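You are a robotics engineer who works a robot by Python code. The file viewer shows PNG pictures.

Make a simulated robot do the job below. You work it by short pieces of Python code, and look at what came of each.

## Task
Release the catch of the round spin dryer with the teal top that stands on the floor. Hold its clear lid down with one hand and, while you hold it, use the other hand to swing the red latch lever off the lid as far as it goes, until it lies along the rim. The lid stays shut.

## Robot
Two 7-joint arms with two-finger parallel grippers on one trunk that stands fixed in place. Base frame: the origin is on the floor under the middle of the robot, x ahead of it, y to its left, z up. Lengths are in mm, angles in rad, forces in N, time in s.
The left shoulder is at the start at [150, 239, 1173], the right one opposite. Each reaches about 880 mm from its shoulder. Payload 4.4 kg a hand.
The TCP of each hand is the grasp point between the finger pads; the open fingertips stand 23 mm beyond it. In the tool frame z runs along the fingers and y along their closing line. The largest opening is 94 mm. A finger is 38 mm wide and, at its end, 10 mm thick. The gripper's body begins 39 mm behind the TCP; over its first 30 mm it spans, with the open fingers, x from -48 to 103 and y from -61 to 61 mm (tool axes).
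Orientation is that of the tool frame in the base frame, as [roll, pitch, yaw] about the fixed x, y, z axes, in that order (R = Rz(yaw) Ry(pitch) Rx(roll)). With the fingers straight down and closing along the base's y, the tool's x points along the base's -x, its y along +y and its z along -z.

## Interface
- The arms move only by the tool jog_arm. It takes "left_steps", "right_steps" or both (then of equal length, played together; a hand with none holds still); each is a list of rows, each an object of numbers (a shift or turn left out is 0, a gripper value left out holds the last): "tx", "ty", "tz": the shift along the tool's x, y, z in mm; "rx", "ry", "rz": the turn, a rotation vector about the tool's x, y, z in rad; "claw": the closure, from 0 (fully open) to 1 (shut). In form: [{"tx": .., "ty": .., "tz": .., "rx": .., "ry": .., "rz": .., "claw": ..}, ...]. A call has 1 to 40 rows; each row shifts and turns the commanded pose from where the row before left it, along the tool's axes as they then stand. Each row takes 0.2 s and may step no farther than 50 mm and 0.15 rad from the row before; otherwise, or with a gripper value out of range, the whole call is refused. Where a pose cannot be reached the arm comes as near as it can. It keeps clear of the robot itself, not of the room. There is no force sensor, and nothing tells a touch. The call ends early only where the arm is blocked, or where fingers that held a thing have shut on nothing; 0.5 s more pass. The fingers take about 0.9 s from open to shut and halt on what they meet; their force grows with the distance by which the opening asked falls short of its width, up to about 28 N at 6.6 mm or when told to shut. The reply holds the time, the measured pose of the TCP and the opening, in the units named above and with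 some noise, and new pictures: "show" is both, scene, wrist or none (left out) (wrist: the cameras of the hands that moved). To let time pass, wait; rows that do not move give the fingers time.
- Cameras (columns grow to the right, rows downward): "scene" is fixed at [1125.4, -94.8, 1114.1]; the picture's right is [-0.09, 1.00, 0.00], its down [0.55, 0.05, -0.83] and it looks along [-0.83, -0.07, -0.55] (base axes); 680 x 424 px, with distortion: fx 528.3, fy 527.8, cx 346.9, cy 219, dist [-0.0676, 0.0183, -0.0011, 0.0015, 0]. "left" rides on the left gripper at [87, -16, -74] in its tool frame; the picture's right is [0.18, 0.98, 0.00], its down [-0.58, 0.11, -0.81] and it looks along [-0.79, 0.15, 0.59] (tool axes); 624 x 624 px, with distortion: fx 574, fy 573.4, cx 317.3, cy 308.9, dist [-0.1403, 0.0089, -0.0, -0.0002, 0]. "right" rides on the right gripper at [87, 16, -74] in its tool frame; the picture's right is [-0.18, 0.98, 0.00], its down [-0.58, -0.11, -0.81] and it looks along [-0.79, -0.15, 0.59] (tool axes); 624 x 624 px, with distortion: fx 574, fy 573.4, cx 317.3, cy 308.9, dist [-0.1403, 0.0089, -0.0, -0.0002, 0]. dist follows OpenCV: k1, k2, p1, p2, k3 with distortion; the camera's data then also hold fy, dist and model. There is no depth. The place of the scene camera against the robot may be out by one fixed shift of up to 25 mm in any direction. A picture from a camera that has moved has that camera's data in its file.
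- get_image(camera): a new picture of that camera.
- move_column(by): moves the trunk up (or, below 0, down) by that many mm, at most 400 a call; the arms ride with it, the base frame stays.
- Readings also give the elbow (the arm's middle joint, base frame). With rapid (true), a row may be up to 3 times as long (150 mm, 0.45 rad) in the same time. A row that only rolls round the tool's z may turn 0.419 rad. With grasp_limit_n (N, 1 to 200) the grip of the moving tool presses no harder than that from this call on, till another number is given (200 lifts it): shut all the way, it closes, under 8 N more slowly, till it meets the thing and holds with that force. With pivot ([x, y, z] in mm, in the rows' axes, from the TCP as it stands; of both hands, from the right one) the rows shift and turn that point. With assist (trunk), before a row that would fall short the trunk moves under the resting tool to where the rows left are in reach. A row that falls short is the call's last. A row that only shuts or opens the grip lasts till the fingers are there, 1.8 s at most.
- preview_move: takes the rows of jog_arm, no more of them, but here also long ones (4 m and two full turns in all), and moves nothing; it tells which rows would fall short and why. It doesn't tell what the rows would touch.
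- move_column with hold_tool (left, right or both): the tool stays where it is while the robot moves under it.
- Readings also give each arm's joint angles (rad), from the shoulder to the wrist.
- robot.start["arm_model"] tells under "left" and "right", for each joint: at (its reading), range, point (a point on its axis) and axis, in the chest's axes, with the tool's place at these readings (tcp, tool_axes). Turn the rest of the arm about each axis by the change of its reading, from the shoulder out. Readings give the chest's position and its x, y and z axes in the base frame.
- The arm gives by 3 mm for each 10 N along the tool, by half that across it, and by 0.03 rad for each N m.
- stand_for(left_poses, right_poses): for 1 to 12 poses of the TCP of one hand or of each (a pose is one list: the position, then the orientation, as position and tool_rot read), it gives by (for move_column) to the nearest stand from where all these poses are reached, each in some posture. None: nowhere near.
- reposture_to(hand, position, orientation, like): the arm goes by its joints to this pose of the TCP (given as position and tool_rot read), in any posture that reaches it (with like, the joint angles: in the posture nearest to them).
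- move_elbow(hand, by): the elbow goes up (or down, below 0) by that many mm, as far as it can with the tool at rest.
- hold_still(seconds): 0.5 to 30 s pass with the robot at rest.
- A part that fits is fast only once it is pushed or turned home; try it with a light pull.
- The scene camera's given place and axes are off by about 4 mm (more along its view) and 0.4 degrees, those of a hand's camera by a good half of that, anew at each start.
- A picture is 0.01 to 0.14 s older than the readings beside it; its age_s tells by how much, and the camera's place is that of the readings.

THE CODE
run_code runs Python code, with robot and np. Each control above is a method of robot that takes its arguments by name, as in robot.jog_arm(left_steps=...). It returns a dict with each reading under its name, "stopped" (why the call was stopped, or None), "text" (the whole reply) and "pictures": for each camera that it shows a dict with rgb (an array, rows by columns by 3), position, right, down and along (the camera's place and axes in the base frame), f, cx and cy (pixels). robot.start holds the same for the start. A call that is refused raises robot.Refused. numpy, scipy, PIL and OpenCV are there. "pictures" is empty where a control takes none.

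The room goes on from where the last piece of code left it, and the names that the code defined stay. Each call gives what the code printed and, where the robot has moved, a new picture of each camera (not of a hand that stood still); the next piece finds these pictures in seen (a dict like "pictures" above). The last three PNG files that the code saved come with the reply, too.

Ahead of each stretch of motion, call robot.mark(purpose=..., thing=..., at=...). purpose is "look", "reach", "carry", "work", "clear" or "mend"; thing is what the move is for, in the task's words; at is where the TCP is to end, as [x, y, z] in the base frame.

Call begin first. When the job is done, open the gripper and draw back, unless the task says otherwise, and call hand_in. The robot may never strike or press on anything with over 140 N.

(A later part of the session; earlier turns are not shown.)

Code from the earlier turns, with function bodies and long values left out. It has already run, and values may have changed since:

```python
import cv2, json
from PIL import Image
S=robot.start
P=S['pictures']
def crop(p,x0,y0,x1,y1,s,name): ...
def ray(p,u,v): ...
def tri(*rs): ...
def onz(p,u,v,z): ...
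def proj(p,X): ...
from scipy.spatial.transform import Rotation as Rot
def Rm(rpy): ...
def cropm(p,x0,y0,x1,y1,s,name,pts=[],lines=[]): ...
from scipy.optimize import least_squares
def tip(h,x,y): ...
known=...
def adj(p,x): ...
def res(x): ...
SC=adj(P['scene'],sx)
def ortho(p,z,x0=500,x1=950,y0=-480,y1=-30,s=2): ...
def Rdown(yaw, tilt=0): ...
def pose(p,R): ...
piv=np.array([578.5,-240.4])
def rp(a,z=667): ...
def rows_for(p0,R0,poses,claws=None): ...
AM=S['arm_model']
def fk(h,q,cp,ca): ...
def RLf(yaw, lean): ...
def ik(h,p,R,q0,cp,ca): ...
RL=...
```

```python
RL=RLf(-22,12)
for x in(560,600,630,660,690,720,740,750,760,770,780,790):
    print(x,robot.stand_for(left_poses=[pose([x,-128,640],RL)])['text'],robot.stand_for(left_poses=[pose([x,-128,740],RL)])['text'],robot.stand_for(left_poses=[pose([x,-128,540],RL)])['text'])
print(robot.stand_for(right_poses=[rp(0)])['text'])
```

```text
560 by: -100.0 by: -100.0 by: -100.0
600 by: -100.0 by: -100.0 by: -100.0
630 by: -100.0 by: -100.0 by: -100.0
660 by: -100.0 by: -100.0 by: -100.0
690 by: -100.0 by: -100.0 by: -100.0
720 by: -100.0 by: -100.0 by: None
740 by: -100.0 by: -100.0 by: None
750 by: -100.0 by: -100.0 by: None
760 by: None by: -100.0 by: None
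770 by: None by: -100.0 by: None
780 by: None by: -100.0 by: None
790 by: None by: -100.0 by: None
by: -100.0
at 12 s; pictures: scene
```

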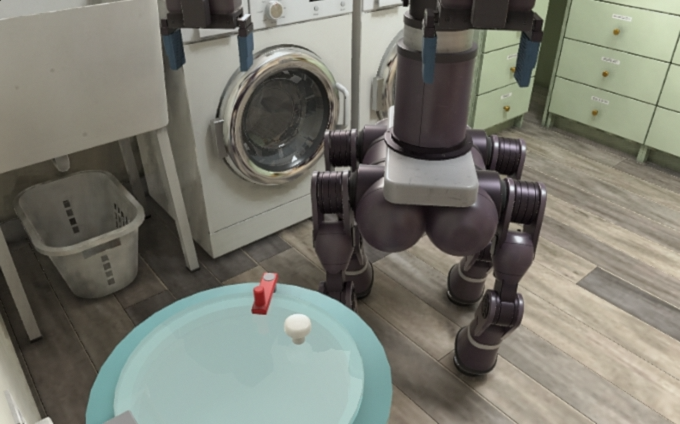

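```python
from scipy.spatial.transform import Slerp
cmd={h:(np.array(S[h+'_position']),Rm(S[h+'_tool_rot'])) for h in('left','right')}
def ease(n): 
    t=np.arange(1,n+1)/n;return .5-.5*np.cos(np.pi*t)
def line(h,p,R,n,via=None):
    p0,R0=cmd[h];p=np.array(p,float);sl=Slerp([0,1],Rot.from_matrix([R0,R]));out=[]
    for s in ease(n):
        s=min(s,1.)
        q=p0+(p-p0)*s if via is None else (1-s)**2*p0+2*s*(1-s)*np.array(via,float)+s*s*p
        out.append((q,sl(s).as_matrix()))
    return out
def report(r):
    print('stopped',r['stopped'],'clock',r.get('clock'))
    for h in('left','right'):
        p=np.array(r[h+'_position']);R=Rm(r[h+'_tool_rot'])
        print(h,p,'err',p-cmd[h][0],'rot err',Rot.from_matrix(R@cmd[h][1].T).as_rotvec(),'gap',r[h+'_finger_gap'],r[h+'_joint angles'])
def go(left=None,right=None,lc=None,rc=None,preview=False,**kw):
    a={}
    if left: a['left_steps']=rows_for(*cmd['left'],left,lc)
    if right: a['right_steps']=rows_for(*cmd['right'],right,rc)
    if preview: 
        t=robot.preview_move(**a)['text'];print(t);return t
    r=robot.jog_arm(**a,**kw)
    if left: cmd['left']=left[-1]
    if right: cmd['right']=right[-1]
    report(r);return r
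n=9
L=line('left',[690,-112,900],RL,n);Rr=line('right',[555,-240.5,895],Rdown(0),n)
lc=list(np.linspace(0,1,n+1)[1:]);rc=list(np.linspace(0,.5,n+1)[1:])
t=go(L,Rr,lc,rc,preview=True)
if t.startswith('every'):
    robot.mark(purpose='reach',thing='clear lid (left hand) and red latch lever (right hand)',at=[690,-112,750])
    r1=go(L,Rr,lc,rc,show='both');print(r1['text'])
    if not r1['stopped']:
        r2=robot.move_column(by=-150);print(r2['text'])
```

```text
every row is in reach
stopped None clock 16.7
left [ 690.8 -112.5  900.1] err [ 0.8 -0.5  0.1] rot err [0.002 0.    0.   ] gap 0.0 [1.574, 0.3, -1.136, 1.086, -1.724, 1.422, -2.468]
right [ 555.9 -243.8  894. ] err [ 0.9 -3.3 -1. ] rot err [ 0.005  0.006 -0.003] gap 46.7 [0.883, 1.033, -0.642, 2.053, -1.951, 1.737, -2.135]
clock: 16.7
left_position: [690.8, -112.5, 900.1]
left_tool_rot: [-2.934, -0.001, 2.758]
left_finger_gap: 0.0
left_joint angles: [1.574, 0.3, -1.136, 1.086, -1.724, 1.422, -2.468]
left_elbow: [508.4, 208.4, 1076.0]
right_position: [555.9, -243.8, 894.0]
right_tool_rot: [3.137, -0.006, 3.139]
right_finger_gap: 46.7
right_joint angles: [0.883, 1.033, -0.642, 2.053, -1.951, 1.737, -2.135]
right_elbow: [346.2, -515.1, 1010.5]
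left joints allow a turn about the tool's z of: [0.524, -5.585]
right joints allow a turn about the tool's z of: [5.236, -0.873]
trunk travel left (down, up): [-175.0, 213.0]
chest position: [104.8, 0.5, 1168.1]
chest axes: [[0.9582, 0.0001, -0.286], [0.0, 1.0, 0.0001], [0.286, -0.0001, 0.9582]]
clock: 19.2
left_position: [690.8, -112.3, 752.5]
left_tool_rot: [-2.935, -0.001, 2.756]
left_finger_gap: 0.0
left_joint angles: [2.0, 0.571, -1.175, 1.595, -1.784, 1.471, -2.101]
left_elbow: [624.5, 253.8, 890.3]
right_position: [556.3, -241.8, 746.4]
right_tool_rot: [3.14, 0.003, 3.14]
right_finger_gap: 46.7
right_joint angles: [1.169, 1.365, -0.536, 2.424, -1.894, 1.649, -1.885]
right_elbow: [419.1, -563.7, 888.0]
trunk travel left (down, up): [-25.0, 363.0]
chest position: [217.5, 0.3, 1016.5]
chest axes: [[0.6914, 0.0, -0.7225], [0.0, 1.0, -0.0001], [0.7225, 0.0, 0.6914]]
at 19 s; pictures: scene, right, left
```

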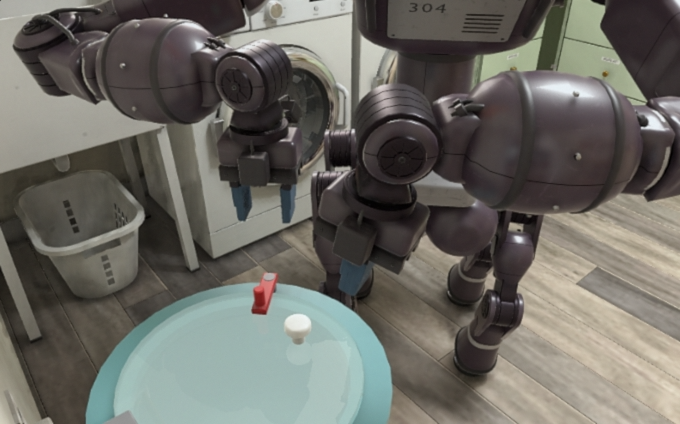

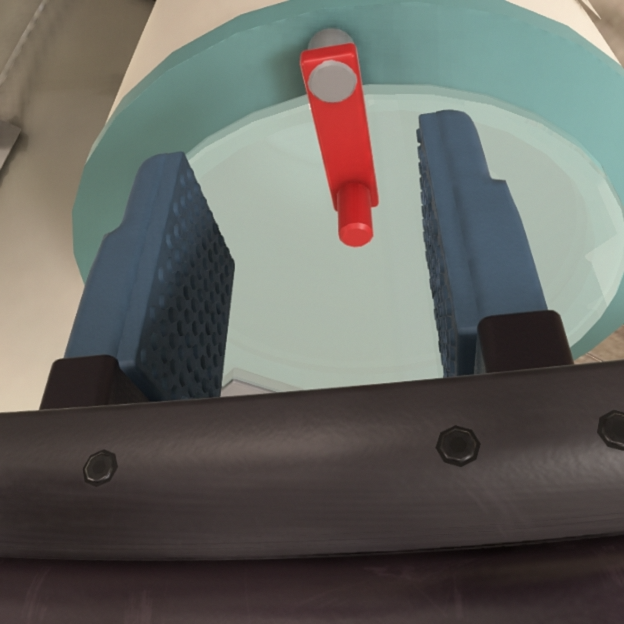

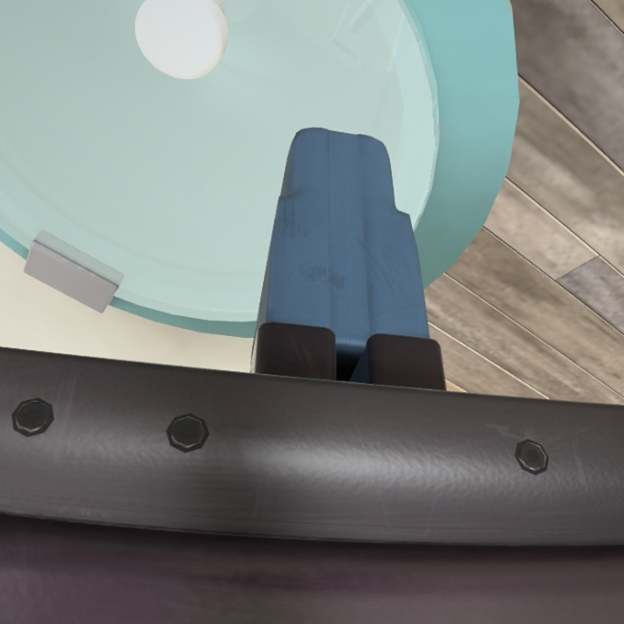

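```python
P1=r1['pictures'];P2=dict(seen)
crop(P2['right'],260,10,440,260,5,'a.png')
uv=proj(P1['right'],[[578.5,-240.4,640],[632,-240.6,665]]);print(uv)
crop(P1['right'],200,0,500,200,4,'b.png')
Image.fromarray(np.hstack([P1['right']['rgb'],P1['left']['rgb']]).astype(np.uint8)).save('c.png')
print(proj(P2['right'],[[578.5,-240.4,640],[632,-240.6,665]]))
for k in P2: print(k,P2[k]['position'],P2[k]['along'])
```

```text
[[331.644 -62.478]
 [348.102  48.784]]
[[339.989  85.458]
 [362.655 240.364]]
scene [1125.4  -94.8 1114.1] [-0.829 -0.073 -0.554]
right [ 467.  -228.2  818.5] [ 0.793 -0.147 -0.591]
left [610.1 -82.4 827. ] [ 0.741 -0.277 -0.612]
at 19 s; pictures: a.png, b.png, c.png
```

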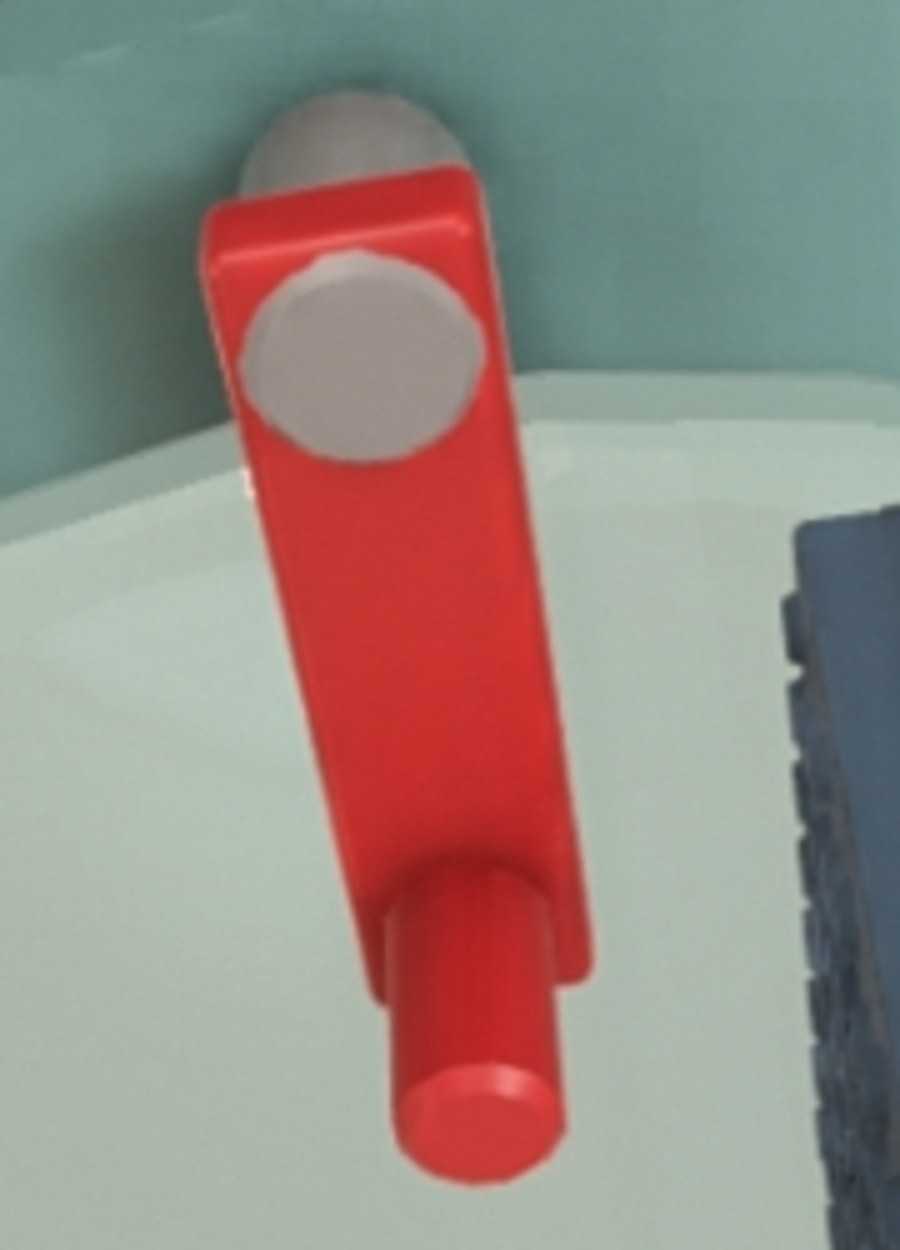

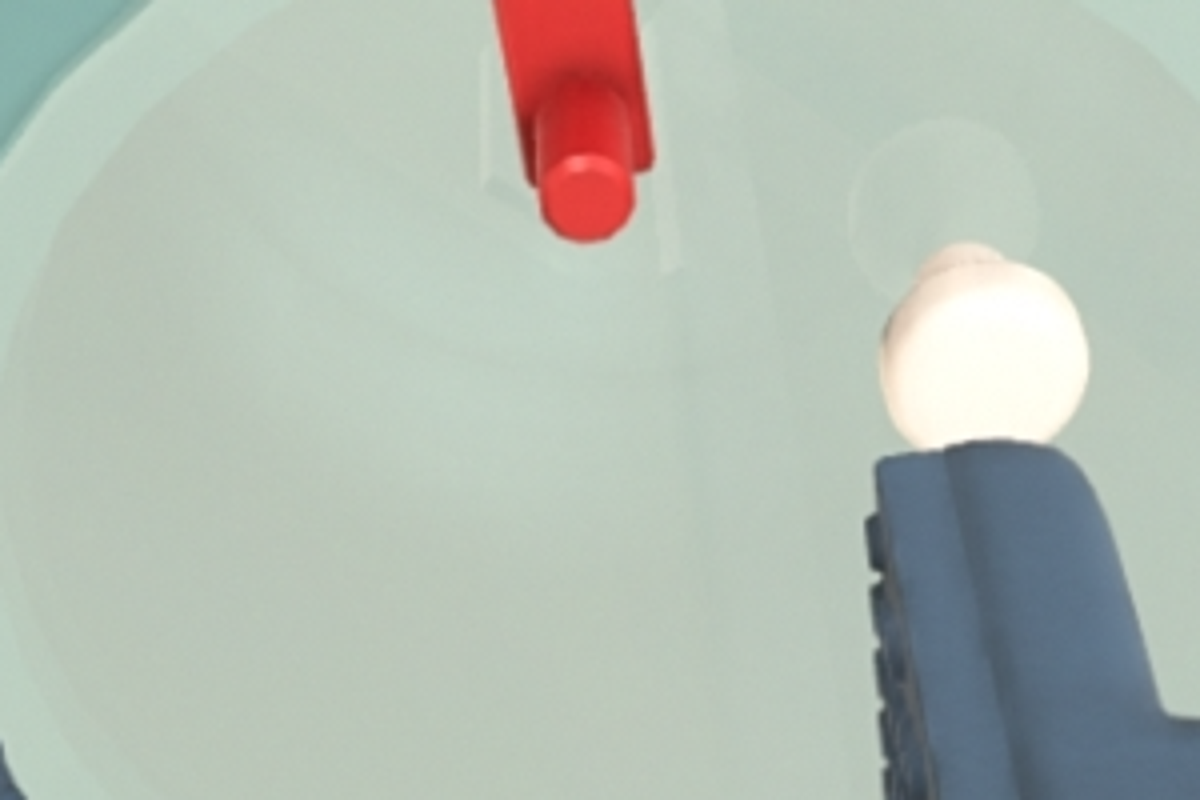

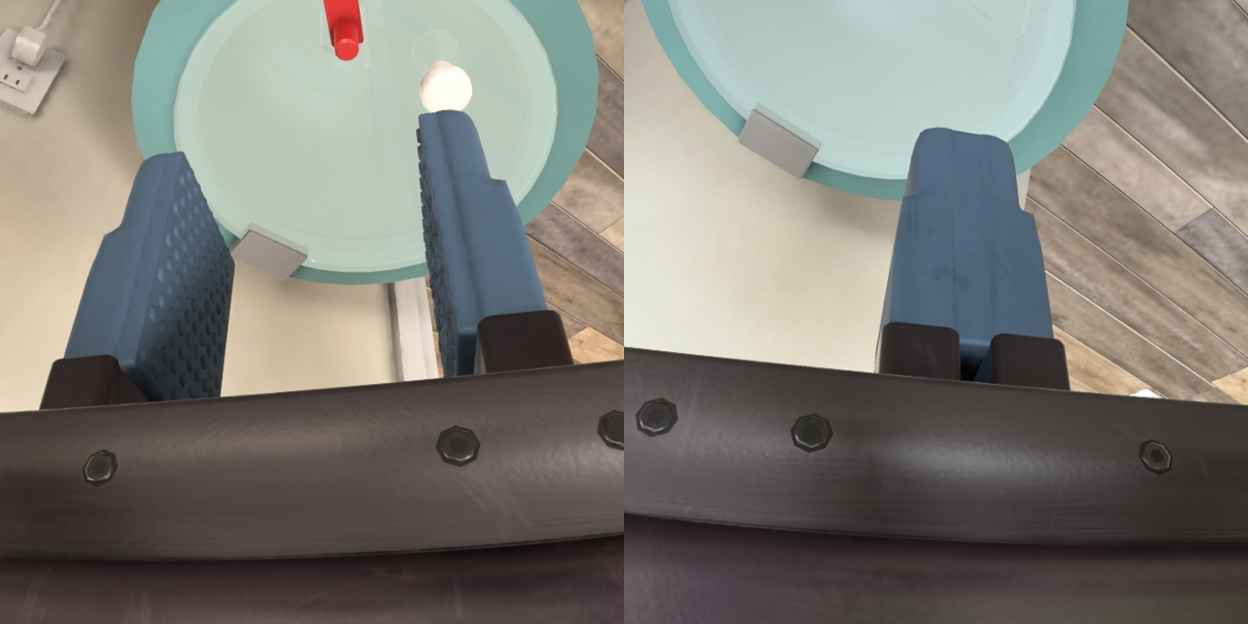

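```python
def adjl(p,x):
    B=np.array([p['right'],p['down'],p['along']]).T
    return adj(p,np.concatenate([B@x[:3],B@x[3:6]]))
PP=[P,P1,P2]
obs={'pivot':[(0,'scene',268.7,276.2),(0,'right',522.3,176.2),(2,'right',260+363/5-.5,10+365/5-.5)],
'peg':[(0,'scene',258.3,288.3),(0,'right',522.3,250.3),(1,'right',200+587/4-.5,203/4-.5),(2,'right',260+481/5-.5,10+1134/5-.5)],
'knob':[(0,'scene',297.3,321.5),(0,'left',14,72),(1,'right',447,93),(2,'left',179,35)],
'hinge':[(0,'scene',128.25,409.5),(0,'right',398.5,341),(1,'right',250,229),(1,'left',754-624,109),(2,'left',34,241)],
'hinge2':[(0,'right',310+419/4-.5,110+1052/4-.5),(1,'right',286,279),(1,'left',800-624,178.5),(2,'left',102,312)]}
names=list(obs)
fing=[((19,23.8,23),2,(419,115)),((19,-23.8,23),2,(184,152)),((-19,-23.8,23),2,(235,262)),((19,47.4,23),0,(539,100)),((19,-47.4,23),0,(83,170)),((-19,-47.4,23),0,(150,276))]
R0=Rm(S['right_tool_rot']);t0=np.array(S['right_position'])
def cam(x,i,c):
    if c=='scene': return adj(P['scene'],x[:6])
    k=(0 if c=='left' else 3)+i
    return adjl(PP[i][c],(x[6:12] if c=='left' else x[12:18])+x[18+6*k:24+6*k])
def res(x):
    r=[x[:3]/15,x[3:6]/.005,x[6:9]/2,x[9:12]/.004,x[12:15]/2,x[15:18]/.004,x[18:54]/np.tile([.3]*3+[.0012]*3,6)]
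    for X,uv in known: r.append((proj(cam(x,0,'scene'),X)[0]-uv)/.8)
    for X,i,uv in fing: r.append((proj(adjl(P['right'],x[12:18]),t0+R0@np.array(X))[0]-uv)/4)
    for j,n in enumerate(names):
        for i,c,u,v in obs[n]: r.append((proj(cam(x,i,c),x[54+3*j:57+3*j])[0]-(u,v))/(2 if n=='knob' else 1.))
    return np.concatenate(r)
x0=np.concatenate([np.zeros(54)]+[tri(*[ray(PP[i][c],u,v) for i,c,u,v in obs[n]])[0] for n in names])
f=least_squares(res,x0);X=f.x
print(X[:18].reshape(3,6));print(dict(zip(names,X[54:].reshape(-1,3))));print(f.fun[54:])
SC=cam(X,0,'scene');C2=cam(X,2,'right')
im=[]
for z in(616,624,628):
    a=ortho(C2,z,540,920,-430,-50,1.5);b=ortho(cam(X,1,'right'),z,540,920,-430,-50,1.5);c=ortho(SC,z,540,920,-430,-50,1.5)
    im.append(np.dstack([a[...,0],b[...,0],c[...,0]]))
Image.fromarray(np.hstack(im)).save('a.png')
Image.fromarray(np.hstack([ortho(C2,639,550,670,-300,-180,6),ortho(SC,639,550,670,-300,-180,6)])).save('b.png')
print('knob base',onz(SC,298,339.5,624),onz(SC,298,339.5,628))
print('lever end bottom/top',onz(SC,258.8,313.8,629),onz(SC,258.5,308,638))
```

```text
[[ -4.586   8.444 -12.495   0.005   0.002   0.002]
 [ -1.293   0.405  -4.026   0.004  -0.001  -0.001]
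 [  3.022  -0.105  -0.268   0.004  -0.003  -0.003]]
{'pivot': array([ 577.325, -240.576,  638.455]), 'peg': array([ 631.717, -240.667,  662.37 ]), 'knob': array([ 676.139, -183.259,  653.866]), 'hinge': array([ 797.879, -346.248,  625.975]), 'hinge2': array([ 866.925, -332.345,  625.673])}
[ 0.686 -0.71  -0.65   0.13  -0.961 -0.112  0.328 -0.319  1.085 -0.55  -0.331 -0.102 -0.609 -0.261  0.307 -0.515  0.766  1.219 -0.279 -0.313  0.3
 -0.377  0.806  0.419 -0.216 -0.129 -0.191  0.023  0.146 -0.036 -0.538  0.757  0.172  0.027 -0.39  -1.035  0.302  0.664  0.052  0.418  0.27  -0.029
  0.201  0.188 -0.293 -0.092  0.746  1.023 -0.271 -0.151  0.267  0.798  0.037 -0.849 -0.672  0.28   0.254 -0.664 -1.111 -0.095  0.58  -1.171  0.11
  1.504]
knob base [ 675.459 -184.138  624.   ] [ 679.189 -183.319  628.   ]
lever end bottom/top [ 641.297 -240.228  629.   ] [ 640.14  -240.045  638.   ]
at 19 s; pictures: a.png, b.png
```

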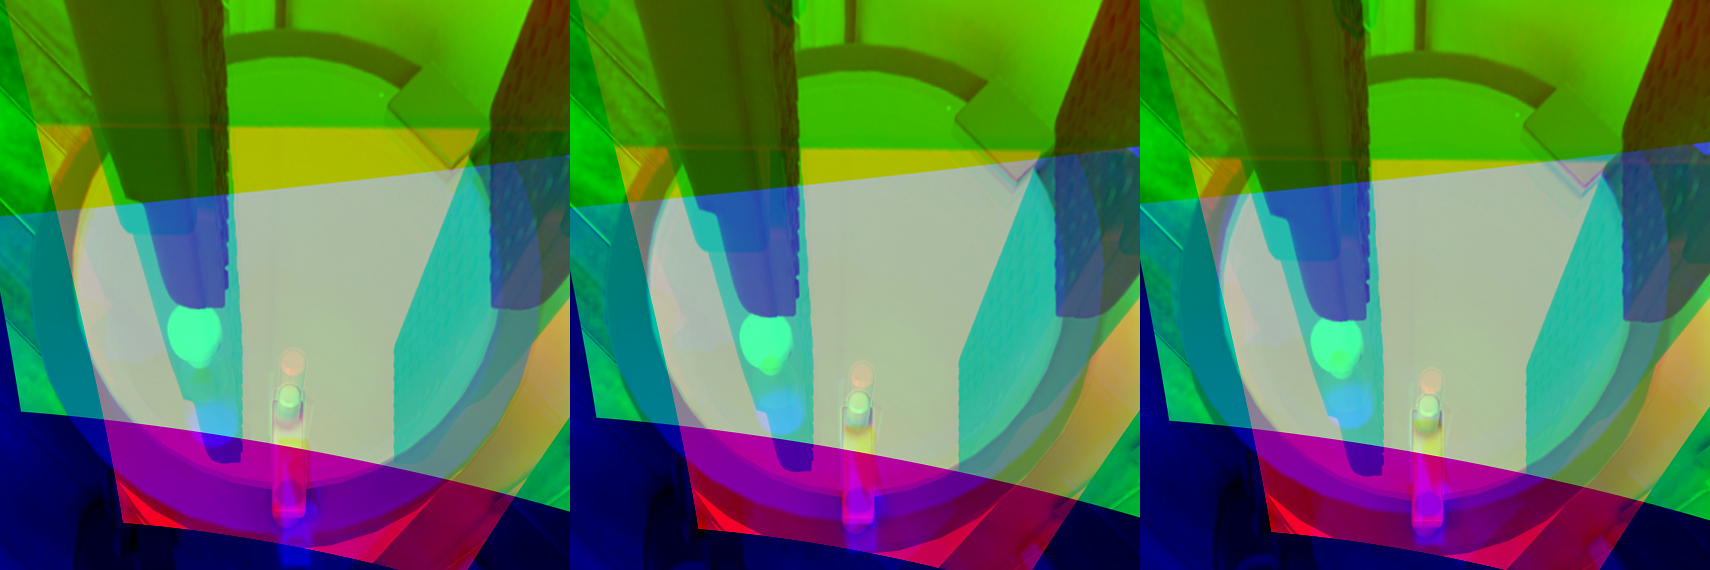

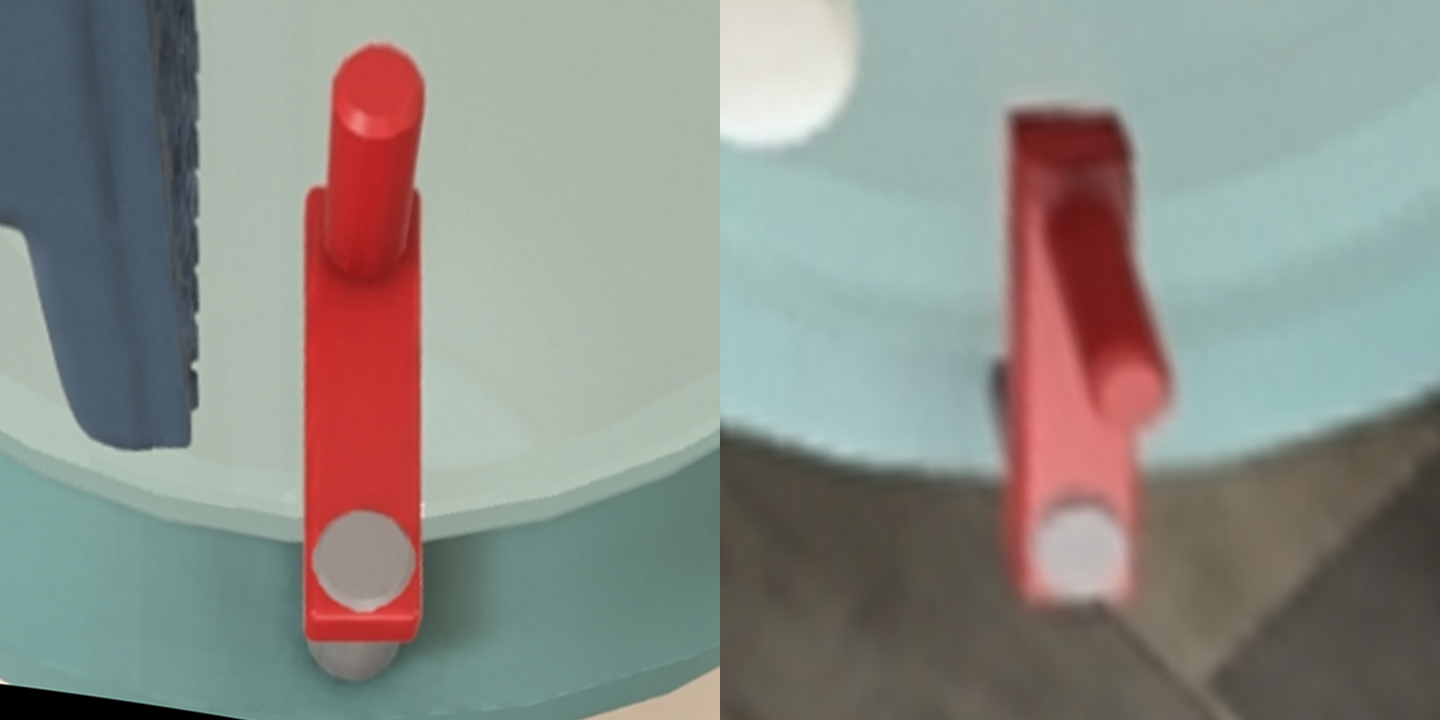

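```python
cmd={h:(np.array(r2[h+'_position']),Rm(r2[h+'_tool_rot'])) for h in('left','right')}
piv=np.array([577.4,-240.6]);RAD=54.3;ZG=665.5
n=10
L=line('left',[742,-130,644.5],RL,n,via=[742,-130,725]);Rr=line('right',[piv[0]+RAD,piv[1],ZG],Rdown(0),n,via=[piv[0]+RAD,piv[1],740])
t=go(L,Rr,preview=True)
if t.startswith('every'):
    robot.mark(purpose='reach',thing='clear lid (left hand) and red latch lever (right hand)',at=[742,-130,645])
    r3=go(L,Rr)
    g=robot.get_image(camera='right');print(g['text'])
```

```text
every row is in reach
stopped None clock 24.5
left [ 743.3 -130.1  649.7] err [ 1.3 -0.1  5.2] rot err [ 0.003 -0.    -0.002] gap 0.0 [1.937, 0.433, -1.237, 1.227, -1.836, 1.319, -2.337]
right [ 630.6 -241.3  662.6] err [-1.1 -0.7 -2.9] rot err [ 0.003 -0.001 -0.001] gap 46.7 [1.213, 1.208, -0.67, 2.103, -2.051, 1.566, -2.08]
taken
at 25 s; pictures: scene, right, left
```

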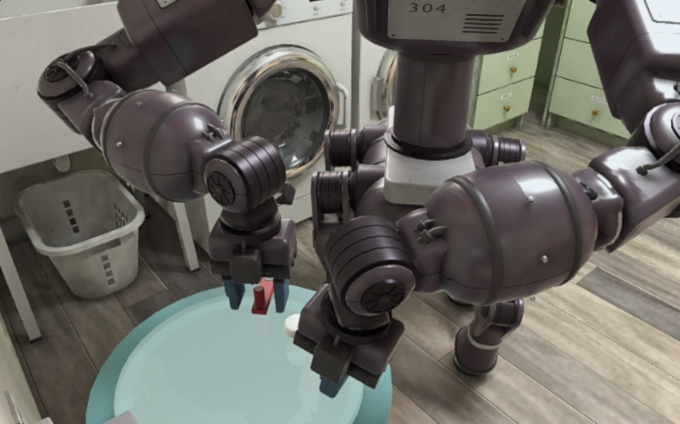

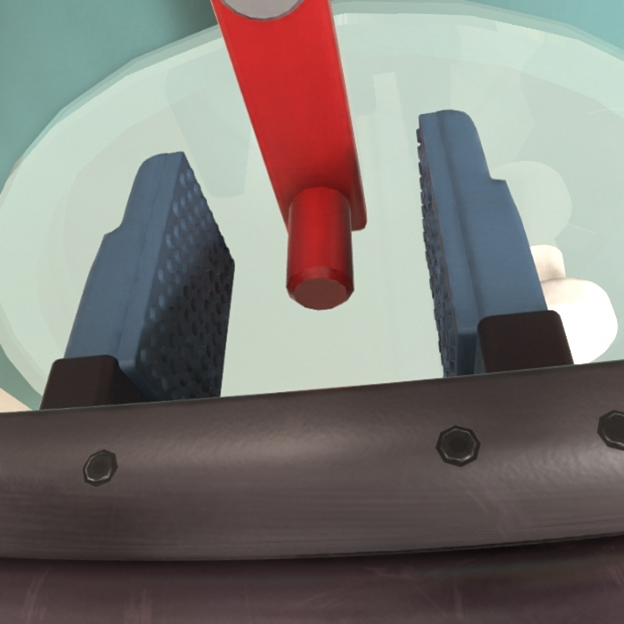

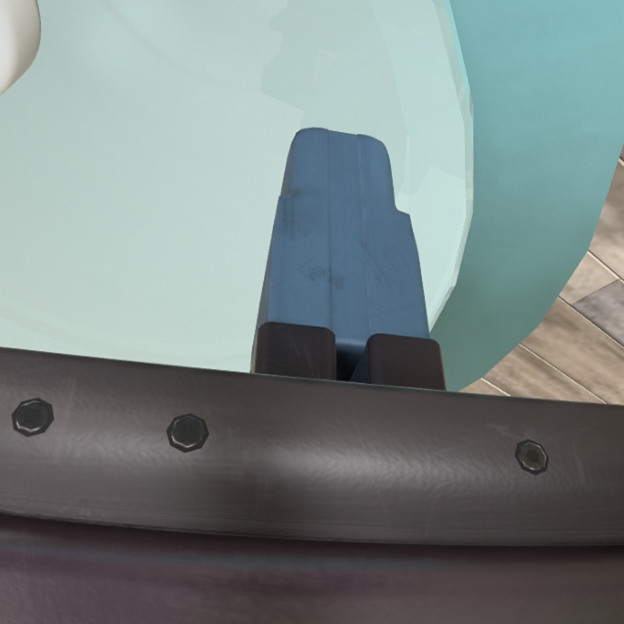

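```python
P3=dict(seen)
HC={}
for h in('left','right'):
    p=P[h];R=Rm(S[h+'_tool_rot']);B=np.array([p['right'],p['down'],p['along']]).T
    HC[h]=(R.T@(p['position']-S[h+'_position']),R.T@B)
def tcp_from(p,h):
    B=np.array([p['right'],p['down'],p['along']]).T;R=Rot.from_matrix(B@HC[h][1].T).as_matrix()
    return p['position']-R@HC[h][0],R
def now(n=3):
    out={}
    for h in('left','right'):
        a=[tcp_from(robot.get_image(camera=h)['pictures'][h],h) for i in range(n)]
        p=np.mean([x[0] for x in a],0);R=Rot.from_matrix([x[1] for x in a]).mean().as_matrix()
        print(h,p,'sd',np.std([x[0] for x in a],0),'err',p-cmd[h][0],Rot.from_matrix(R@cmd[h][1].T).as_rotvec());out[h]=(p,R)
    return out
now();print(r3['chest position'],r2['chest position'])
print([tcp_from(P2[h],h)[0] for h in('left','right')])
C3=adjl(P3['right'],X[12:18])
print('peg',tri(ray(C3,320,293),ray(C2,355.7,236.3),ray(SC,258.3,288.3)),tri(ray(C3,320,293),ray(cam(X,1,'right'),346.25,50.25)))
def cr(p,box,s): return np.array(Image.fromarray(np.asarray(p['rgb']).astype(np.uint8)).crop(box).resize(((box[2]-box[0])*s,(box[3]-box[1])*s),Image.BICUBIC))
Image.fromarray(np.hstack([cr(P2['scene'],(210,260,370,420),5),cr(P3['scene'],(210,260,370,420),5)])).save('a.png')
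Image.fromarray(np.hstack([ortho(C2,624,560,720,-320,-160,5),ortho(C3,624,560,720,-320,-160,5)])).save('b.png')
```

```text
left [ 741.096 -131.035  649.905] sd [0. 0. 0.] err [-0.904 -1.035  5.405] [ 0.001  0.004 -0.003]
right [ 630.633 -240.612  664.503] sd [0.001 0.    0.001] err [-1.067 -0.012 -0.997] [ 0.004 -0.001 -0.001]
[216.9, 1.0, 1015.8] [217.5, 0.3, 1016.5]
[array([ 690.732, -114.891,  749.735]), array([ 554.304, -242.285,  745.763])]
peg (array([ 631.8, -239.9,  663.9]), [1.6, 1.6, 0.1]) (array([ 630.4, -239.5,  666.6]), [0.8, 0.8])
at 27 s; pictures: a.png, b.png
```

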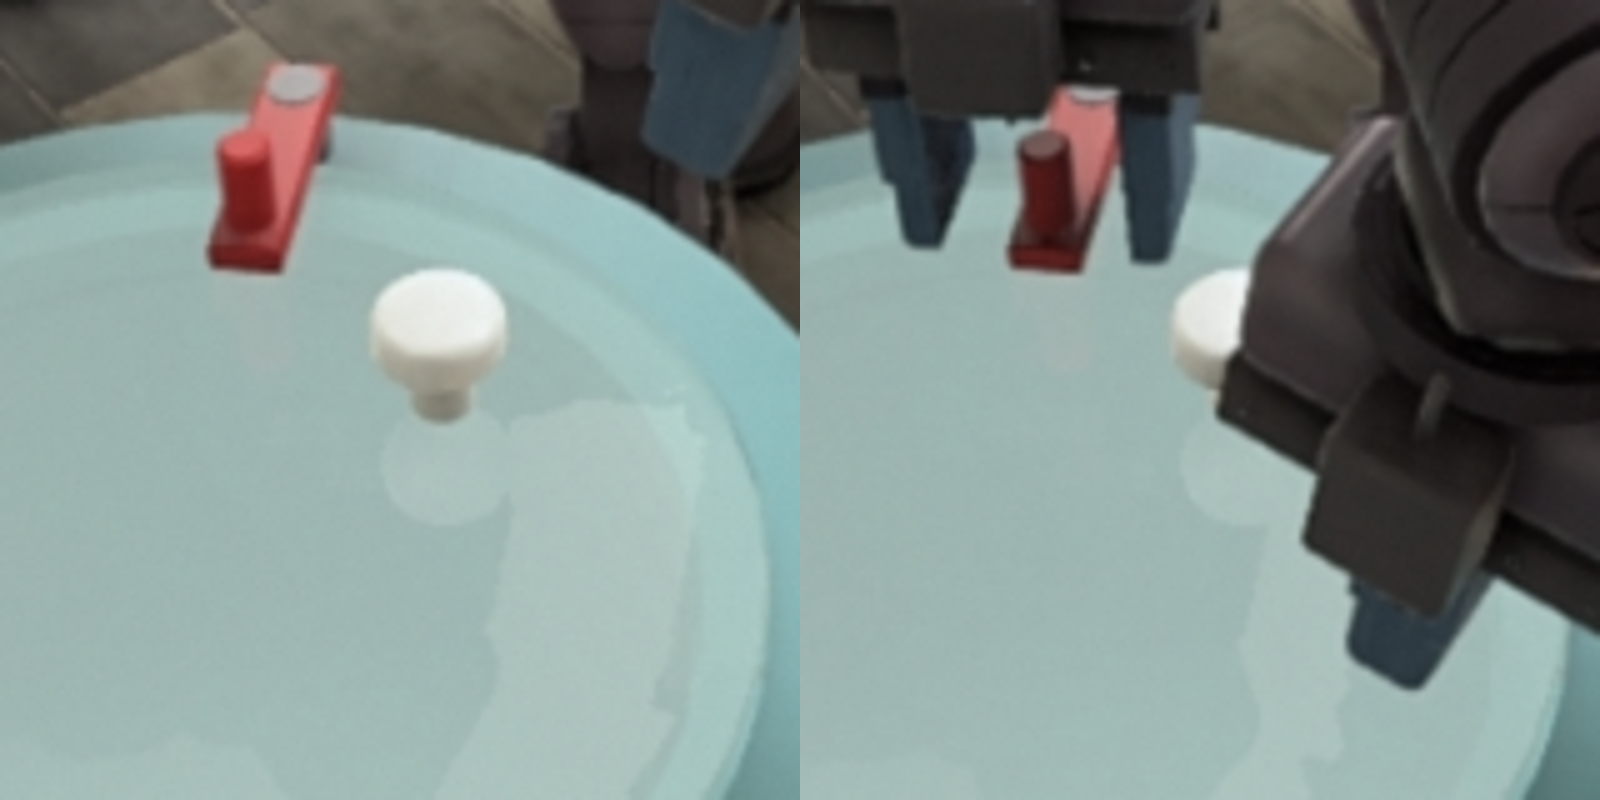

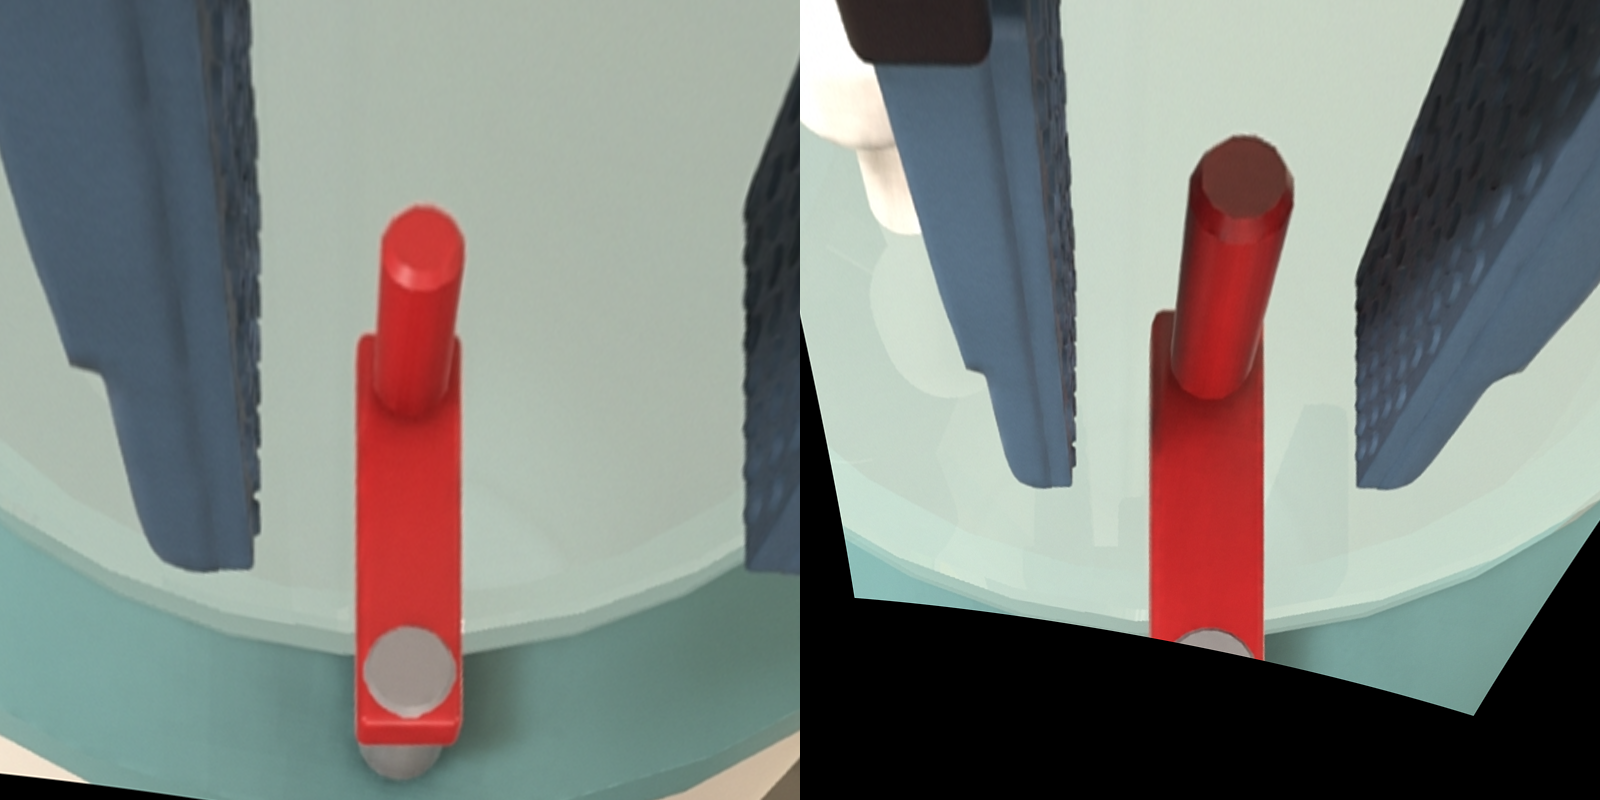

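```python
piv=np.array([578.0,-240.5])
def arcp(a): return (np.array([piv[0]+RAD*np.cos(a),piv[1]+RAD*np.sin(a),ZG+.5]),Rdown(a))
robot.mark(purpose='reach',thing='red latch lever',at=[632,-240.6,665.5])
r4=go(right=[cmd['right']],rc=[1.0],grasp_limit_n=14)
if not r4['stopped'] and 8<r4['right_finger_gap']<17:
    robot.mark(purpose='work',thing='red latch lever',at=[float(v) for v in arcp(-np.pi/2)[0]])
    r5=go(right=[arcp(np.radians(a)) for a in(-3,-6)])
    now(1)
```

```text
stopped None clock 29.4
left [ 743.3 -130.1  649.7] err [ 1.3 -0.1  5.2] rot err [ 0.003 -0.    -0.002] gap 0.0 [1.937, 0.433, -1.237, 1.227, -1.836, 1.319, -2.337]
right [ 631.5 -241.4  663.8] err [-0.2 -0.8 -1.7] rot err [0.001 0.001 0.001] gap 13.9 [1.218, 1.206, -0.672, 2.105, -2.049, 1.573, -2.079]
stopped None clock 30.2
left [ 743.3 -130.1  649.7] err [ 1.3 -0.1  5.2] rot err [ 0.003 -0.    -0.002] gap 0.0 [1.937, 0.433, -1.237, 1.229, -1.836, 1.321, -2.337]
right [ 629.8 -246.1  663.2] err [-2.203  0.076 -2.8  ] rot err [ 0.002  0.001 -0.002] gap 13.9 [1.201, 1.211, -0.653, 2.103, -2.047, 1.573, -1.986]
left [ 741.094 -131.04   649.905] sd [0. 0. 0.] err [-0.906 -1.04   5.405] [ 0.001  0.004 -0.003]
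right [ 629.21  -245.331  663.641] sd [0. 0. 0.] err [-2.792  0.845 -2.359] [ 0.001  0.004 -0.   ]
at 30 s; pictures: scene, right
```

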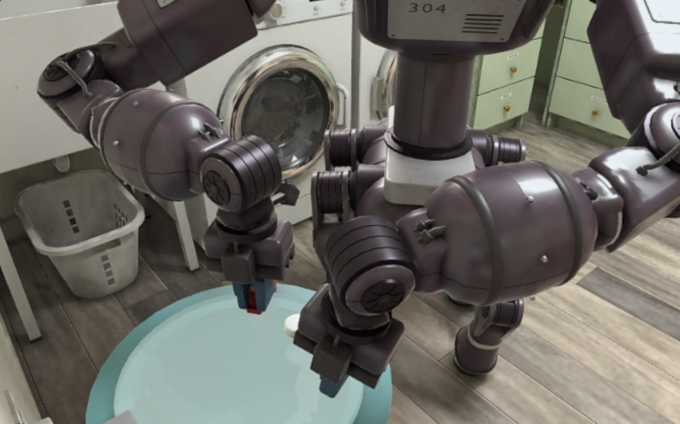

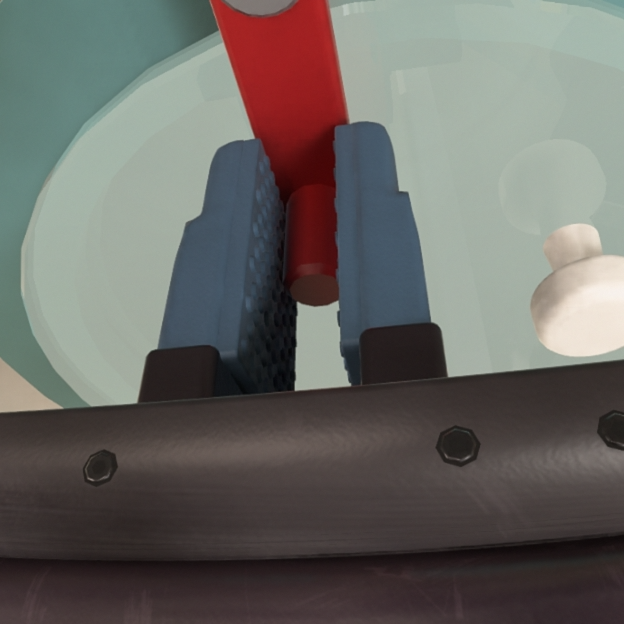

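```python
P4=dict(seen)
Image.fromarray(np.hstack([cr(P3['scene'],(220,260,310,350),8),cr(P4['scene'],(220,260,310,350),8)])).save('a.png')
C4=adjl(P4['right'],X[12:18])
Image.fromarray(np.hstack([ortho(C3,638,560,680,-300,-180,6),ortho(C4,638,560,680,-300,-180,6)])).save('b.png')
def shift(a,b,box):
    x0,y0,x1,y1=box
    A=cv2.cvtColor(np.asarray(a['rgb']).astype(np.uint8),cv2.COLOR_RGB2GRAY)[y0:y1,x0:x1].astype(np.float32);B=cv2.cvtColor(np.asarray(b['rgb']).astype(np.uint8),cv2.COLOR_RGB2GRAY)[y0:y1,x0:x1].astype(np.float32)
    return cv2.findTransformECC(A,B,np.eye(2,3,dtype=np.float32),cv2.MOTION_TRANSLATION)[1][:,2]
print(shift(P['scene'],P4['scene'],(80,340,150,424)))
angs=-6-(88-6)*ease(14)
go(right=[arcp(np.radians(a)) for a in list(angs)+[-94,-100,-106]],preview=True);print(np.radians(np.diff(angs)).min())
```

```text
[-0.269  2.186]
every row is in reach
-0.1592326410381722
at 32 s; pictures: scene, a.png, b.png
```

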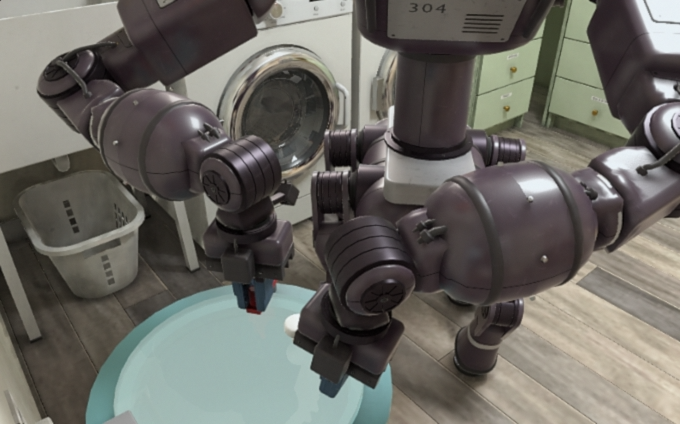

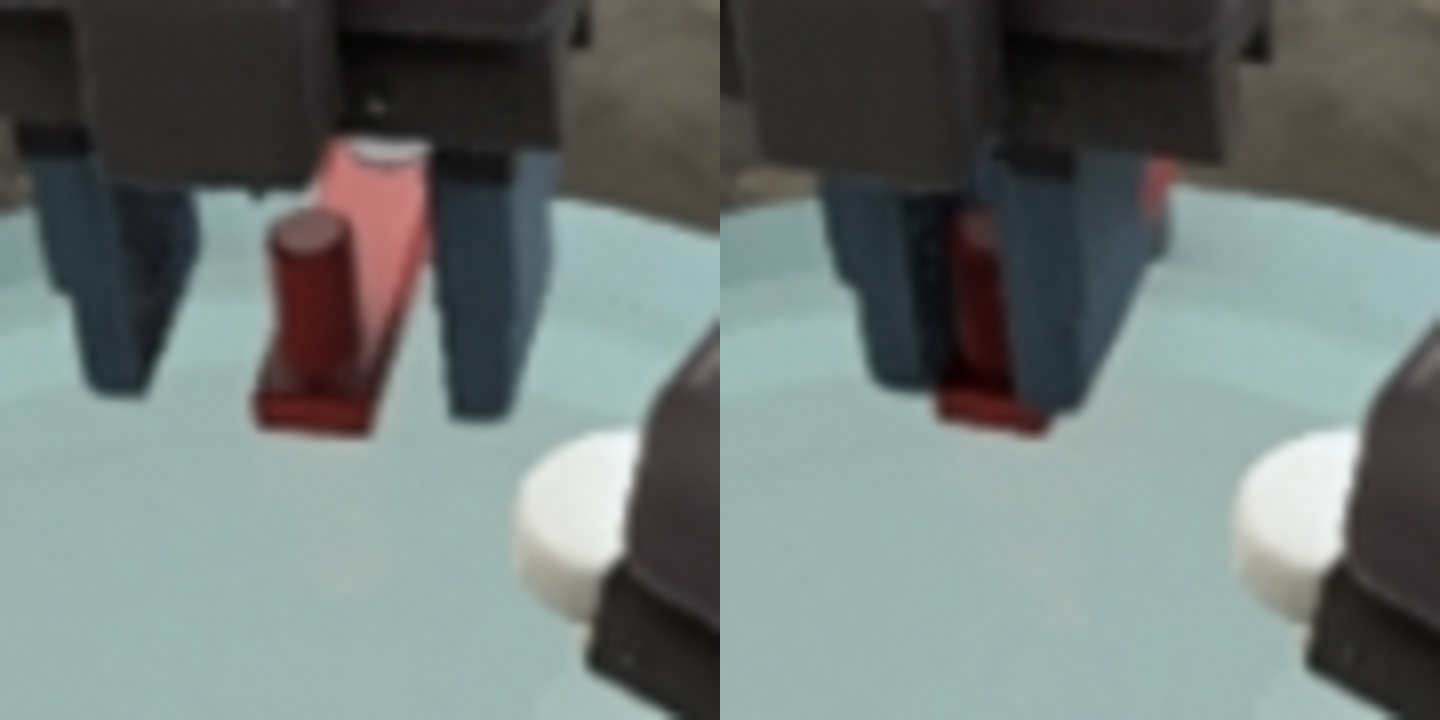

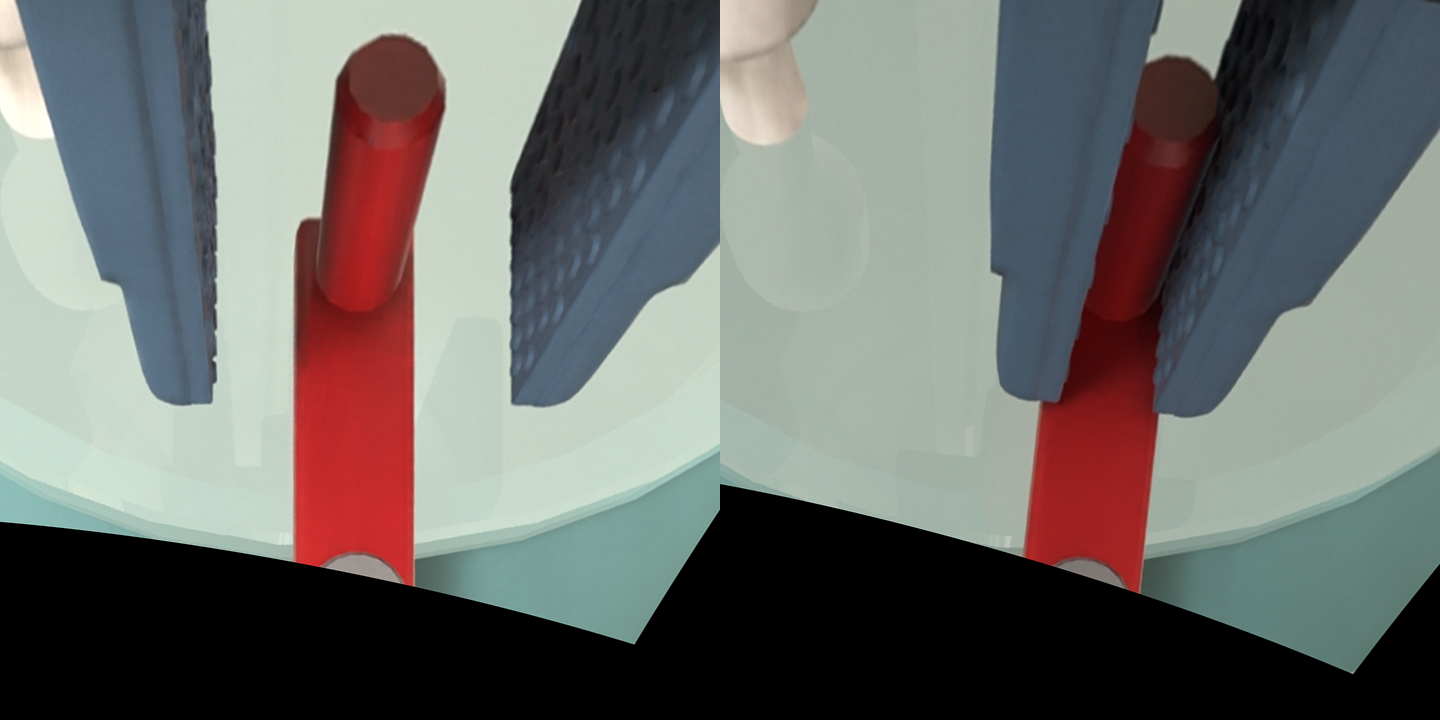

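```python
Image.fromarray(np.hstack([cr(P['scene'],(70,324,170,424),8),cr(P4['scene'],(70,324,170,424),8)])).save('a.png')
print(shift(P['scene'],P4['scene'],(100,400,145,424)),shift(P['scene'],P4['scene'],(150,280,220,320)))
```

```text
[-0.149  0.086] [0.224 0.248]
at 32 s; pictures: a.png
```

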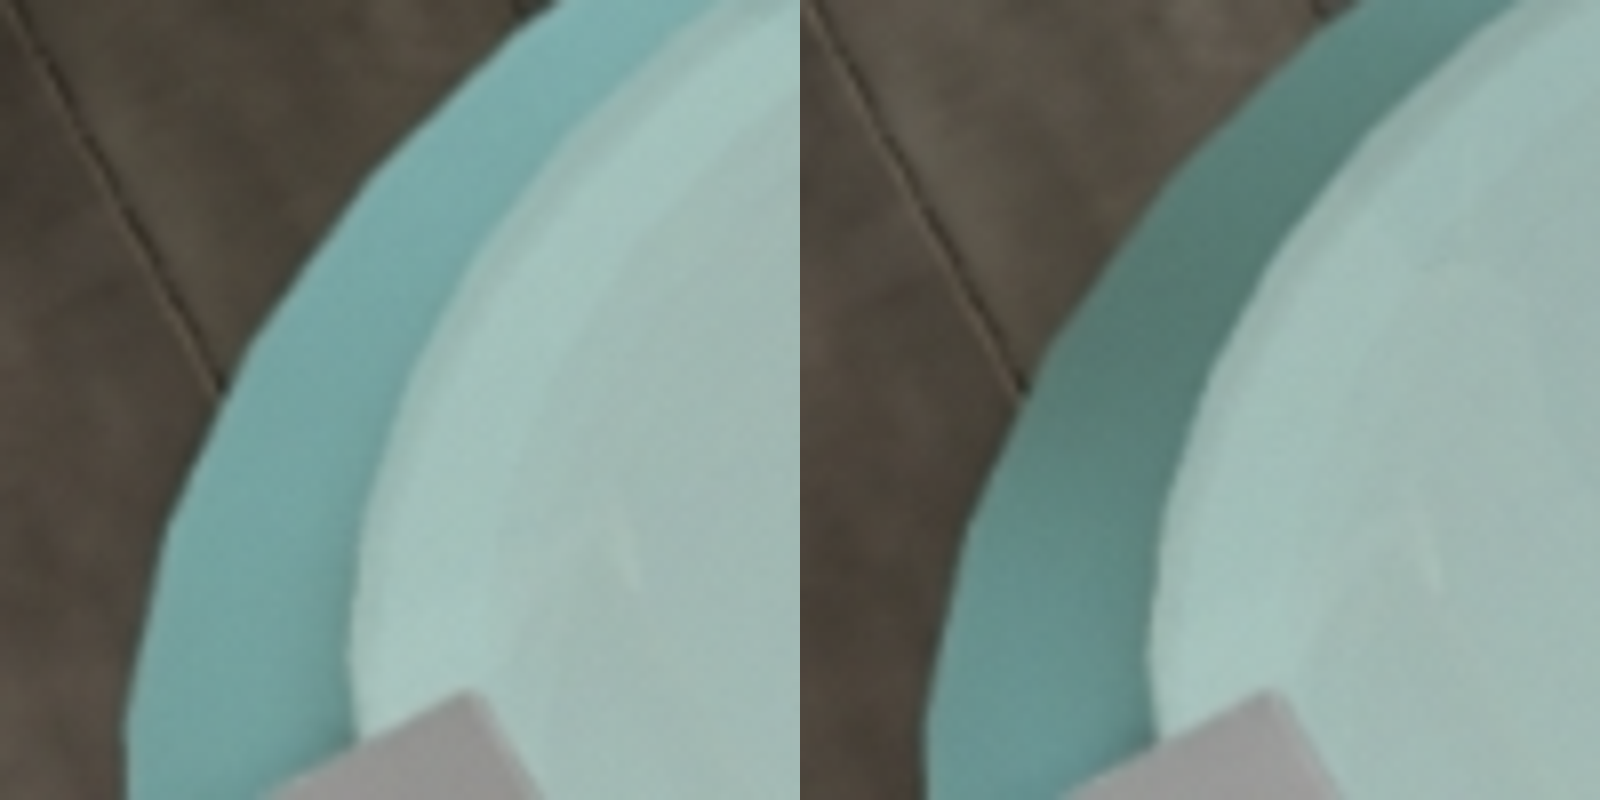

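```python
robot.mark(purpose='work',thing='red latch lever',at=[float(v) for v in arcp(-np.pi/2)[0]])
angs=[-10,-17,-25,-33,-41,-49,-57,-65,-72,-78,-82]
def tang(r,a):
    e=np.array(r['right_position'])-cmd['right'][0];a=np.radians(a)
    print('lag',e[:2]@[-np.sin(a),np.cos(a)],'radial',e[:2]@[np.cos(a),np.sin(a)],'angle',np.degrees(np.arctan2(r['right_position'][1]-piv[1],r['right_position'][0]-piv[0])))
r6=go(right=[arcp(np.radians(a)) for a in angs]);tang(r6,angs[-1]);now(1)
def lever_angle(p,name='a.png'):
    C=adjl(p,X[12:18]);rgb=np.asarray(p['rgb']).astype(float)
    m=(rgb[...,0]>1.8*rgb[...,1])&(rgb[...,0]>60)
    out=[]
    for side in(0,-1):
        pts=np.array([onz(C,np.nonzero(m[v])[0][side],v,636) for v in range(25,115,3) if m[v].any()])
        d=np.linalg.svd(pts-pts.mean(0))[2][0];d*=np.sign(d@(pts[-1]-pts[0]));out.append(np.degrees(np.arctan2(d[1],d[0])))
    Image.fromarray(ortho(C,636,510,670,-350,-190,5)).save(name)
    return out
print(lever_angle(P3['right']),lever_angle(P4['right']),lever_angle(robot.get_image(camera='right')['pictures']['right']))
```

```text
stopped None clock 35.2
left [ 743.3 -130.1  649.7] err [ 1.3 -0.1  5.2] rot err [ 0.001  0.001 -0.002] gap 0.0 [1.939, 0.435, -1.237, 1.23, -1.836, 1.321, -2.335]
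right [ 583.1 -291.3  663.8] err [-2.457  2.972 -2.2  ] rot err [0.006 0.001 0.001] gap 13.9 [0.888, 1.237, -0.361, 2.217, -2.082, 1.599, -0.752]
lag -2.0196263781893213 radial -3.284599293031901 angle -84.26707368120572
left [ 741.168 -131.017  649.911] sd [0. 0. 0.] err [-0.832 -1.017  5.411] [-0.     0.005 -0.004]
right [ 585.708 -292.886  664.03 ] sd [0. 0. 0.] err [ 0.151  1.386 -1.97 ] [ 0.007 -0.     0.001]
[np.float64(-0.49630152733972566), np.float64(0.12629678255920254)] [np.float64(-6.550563422161797), np.float64(-6.364338771618389)] [np.float64(-85.58186840452203), np.float64(-85.44111679565405)]
at 35 s; pictures: scene, right, a.png
```

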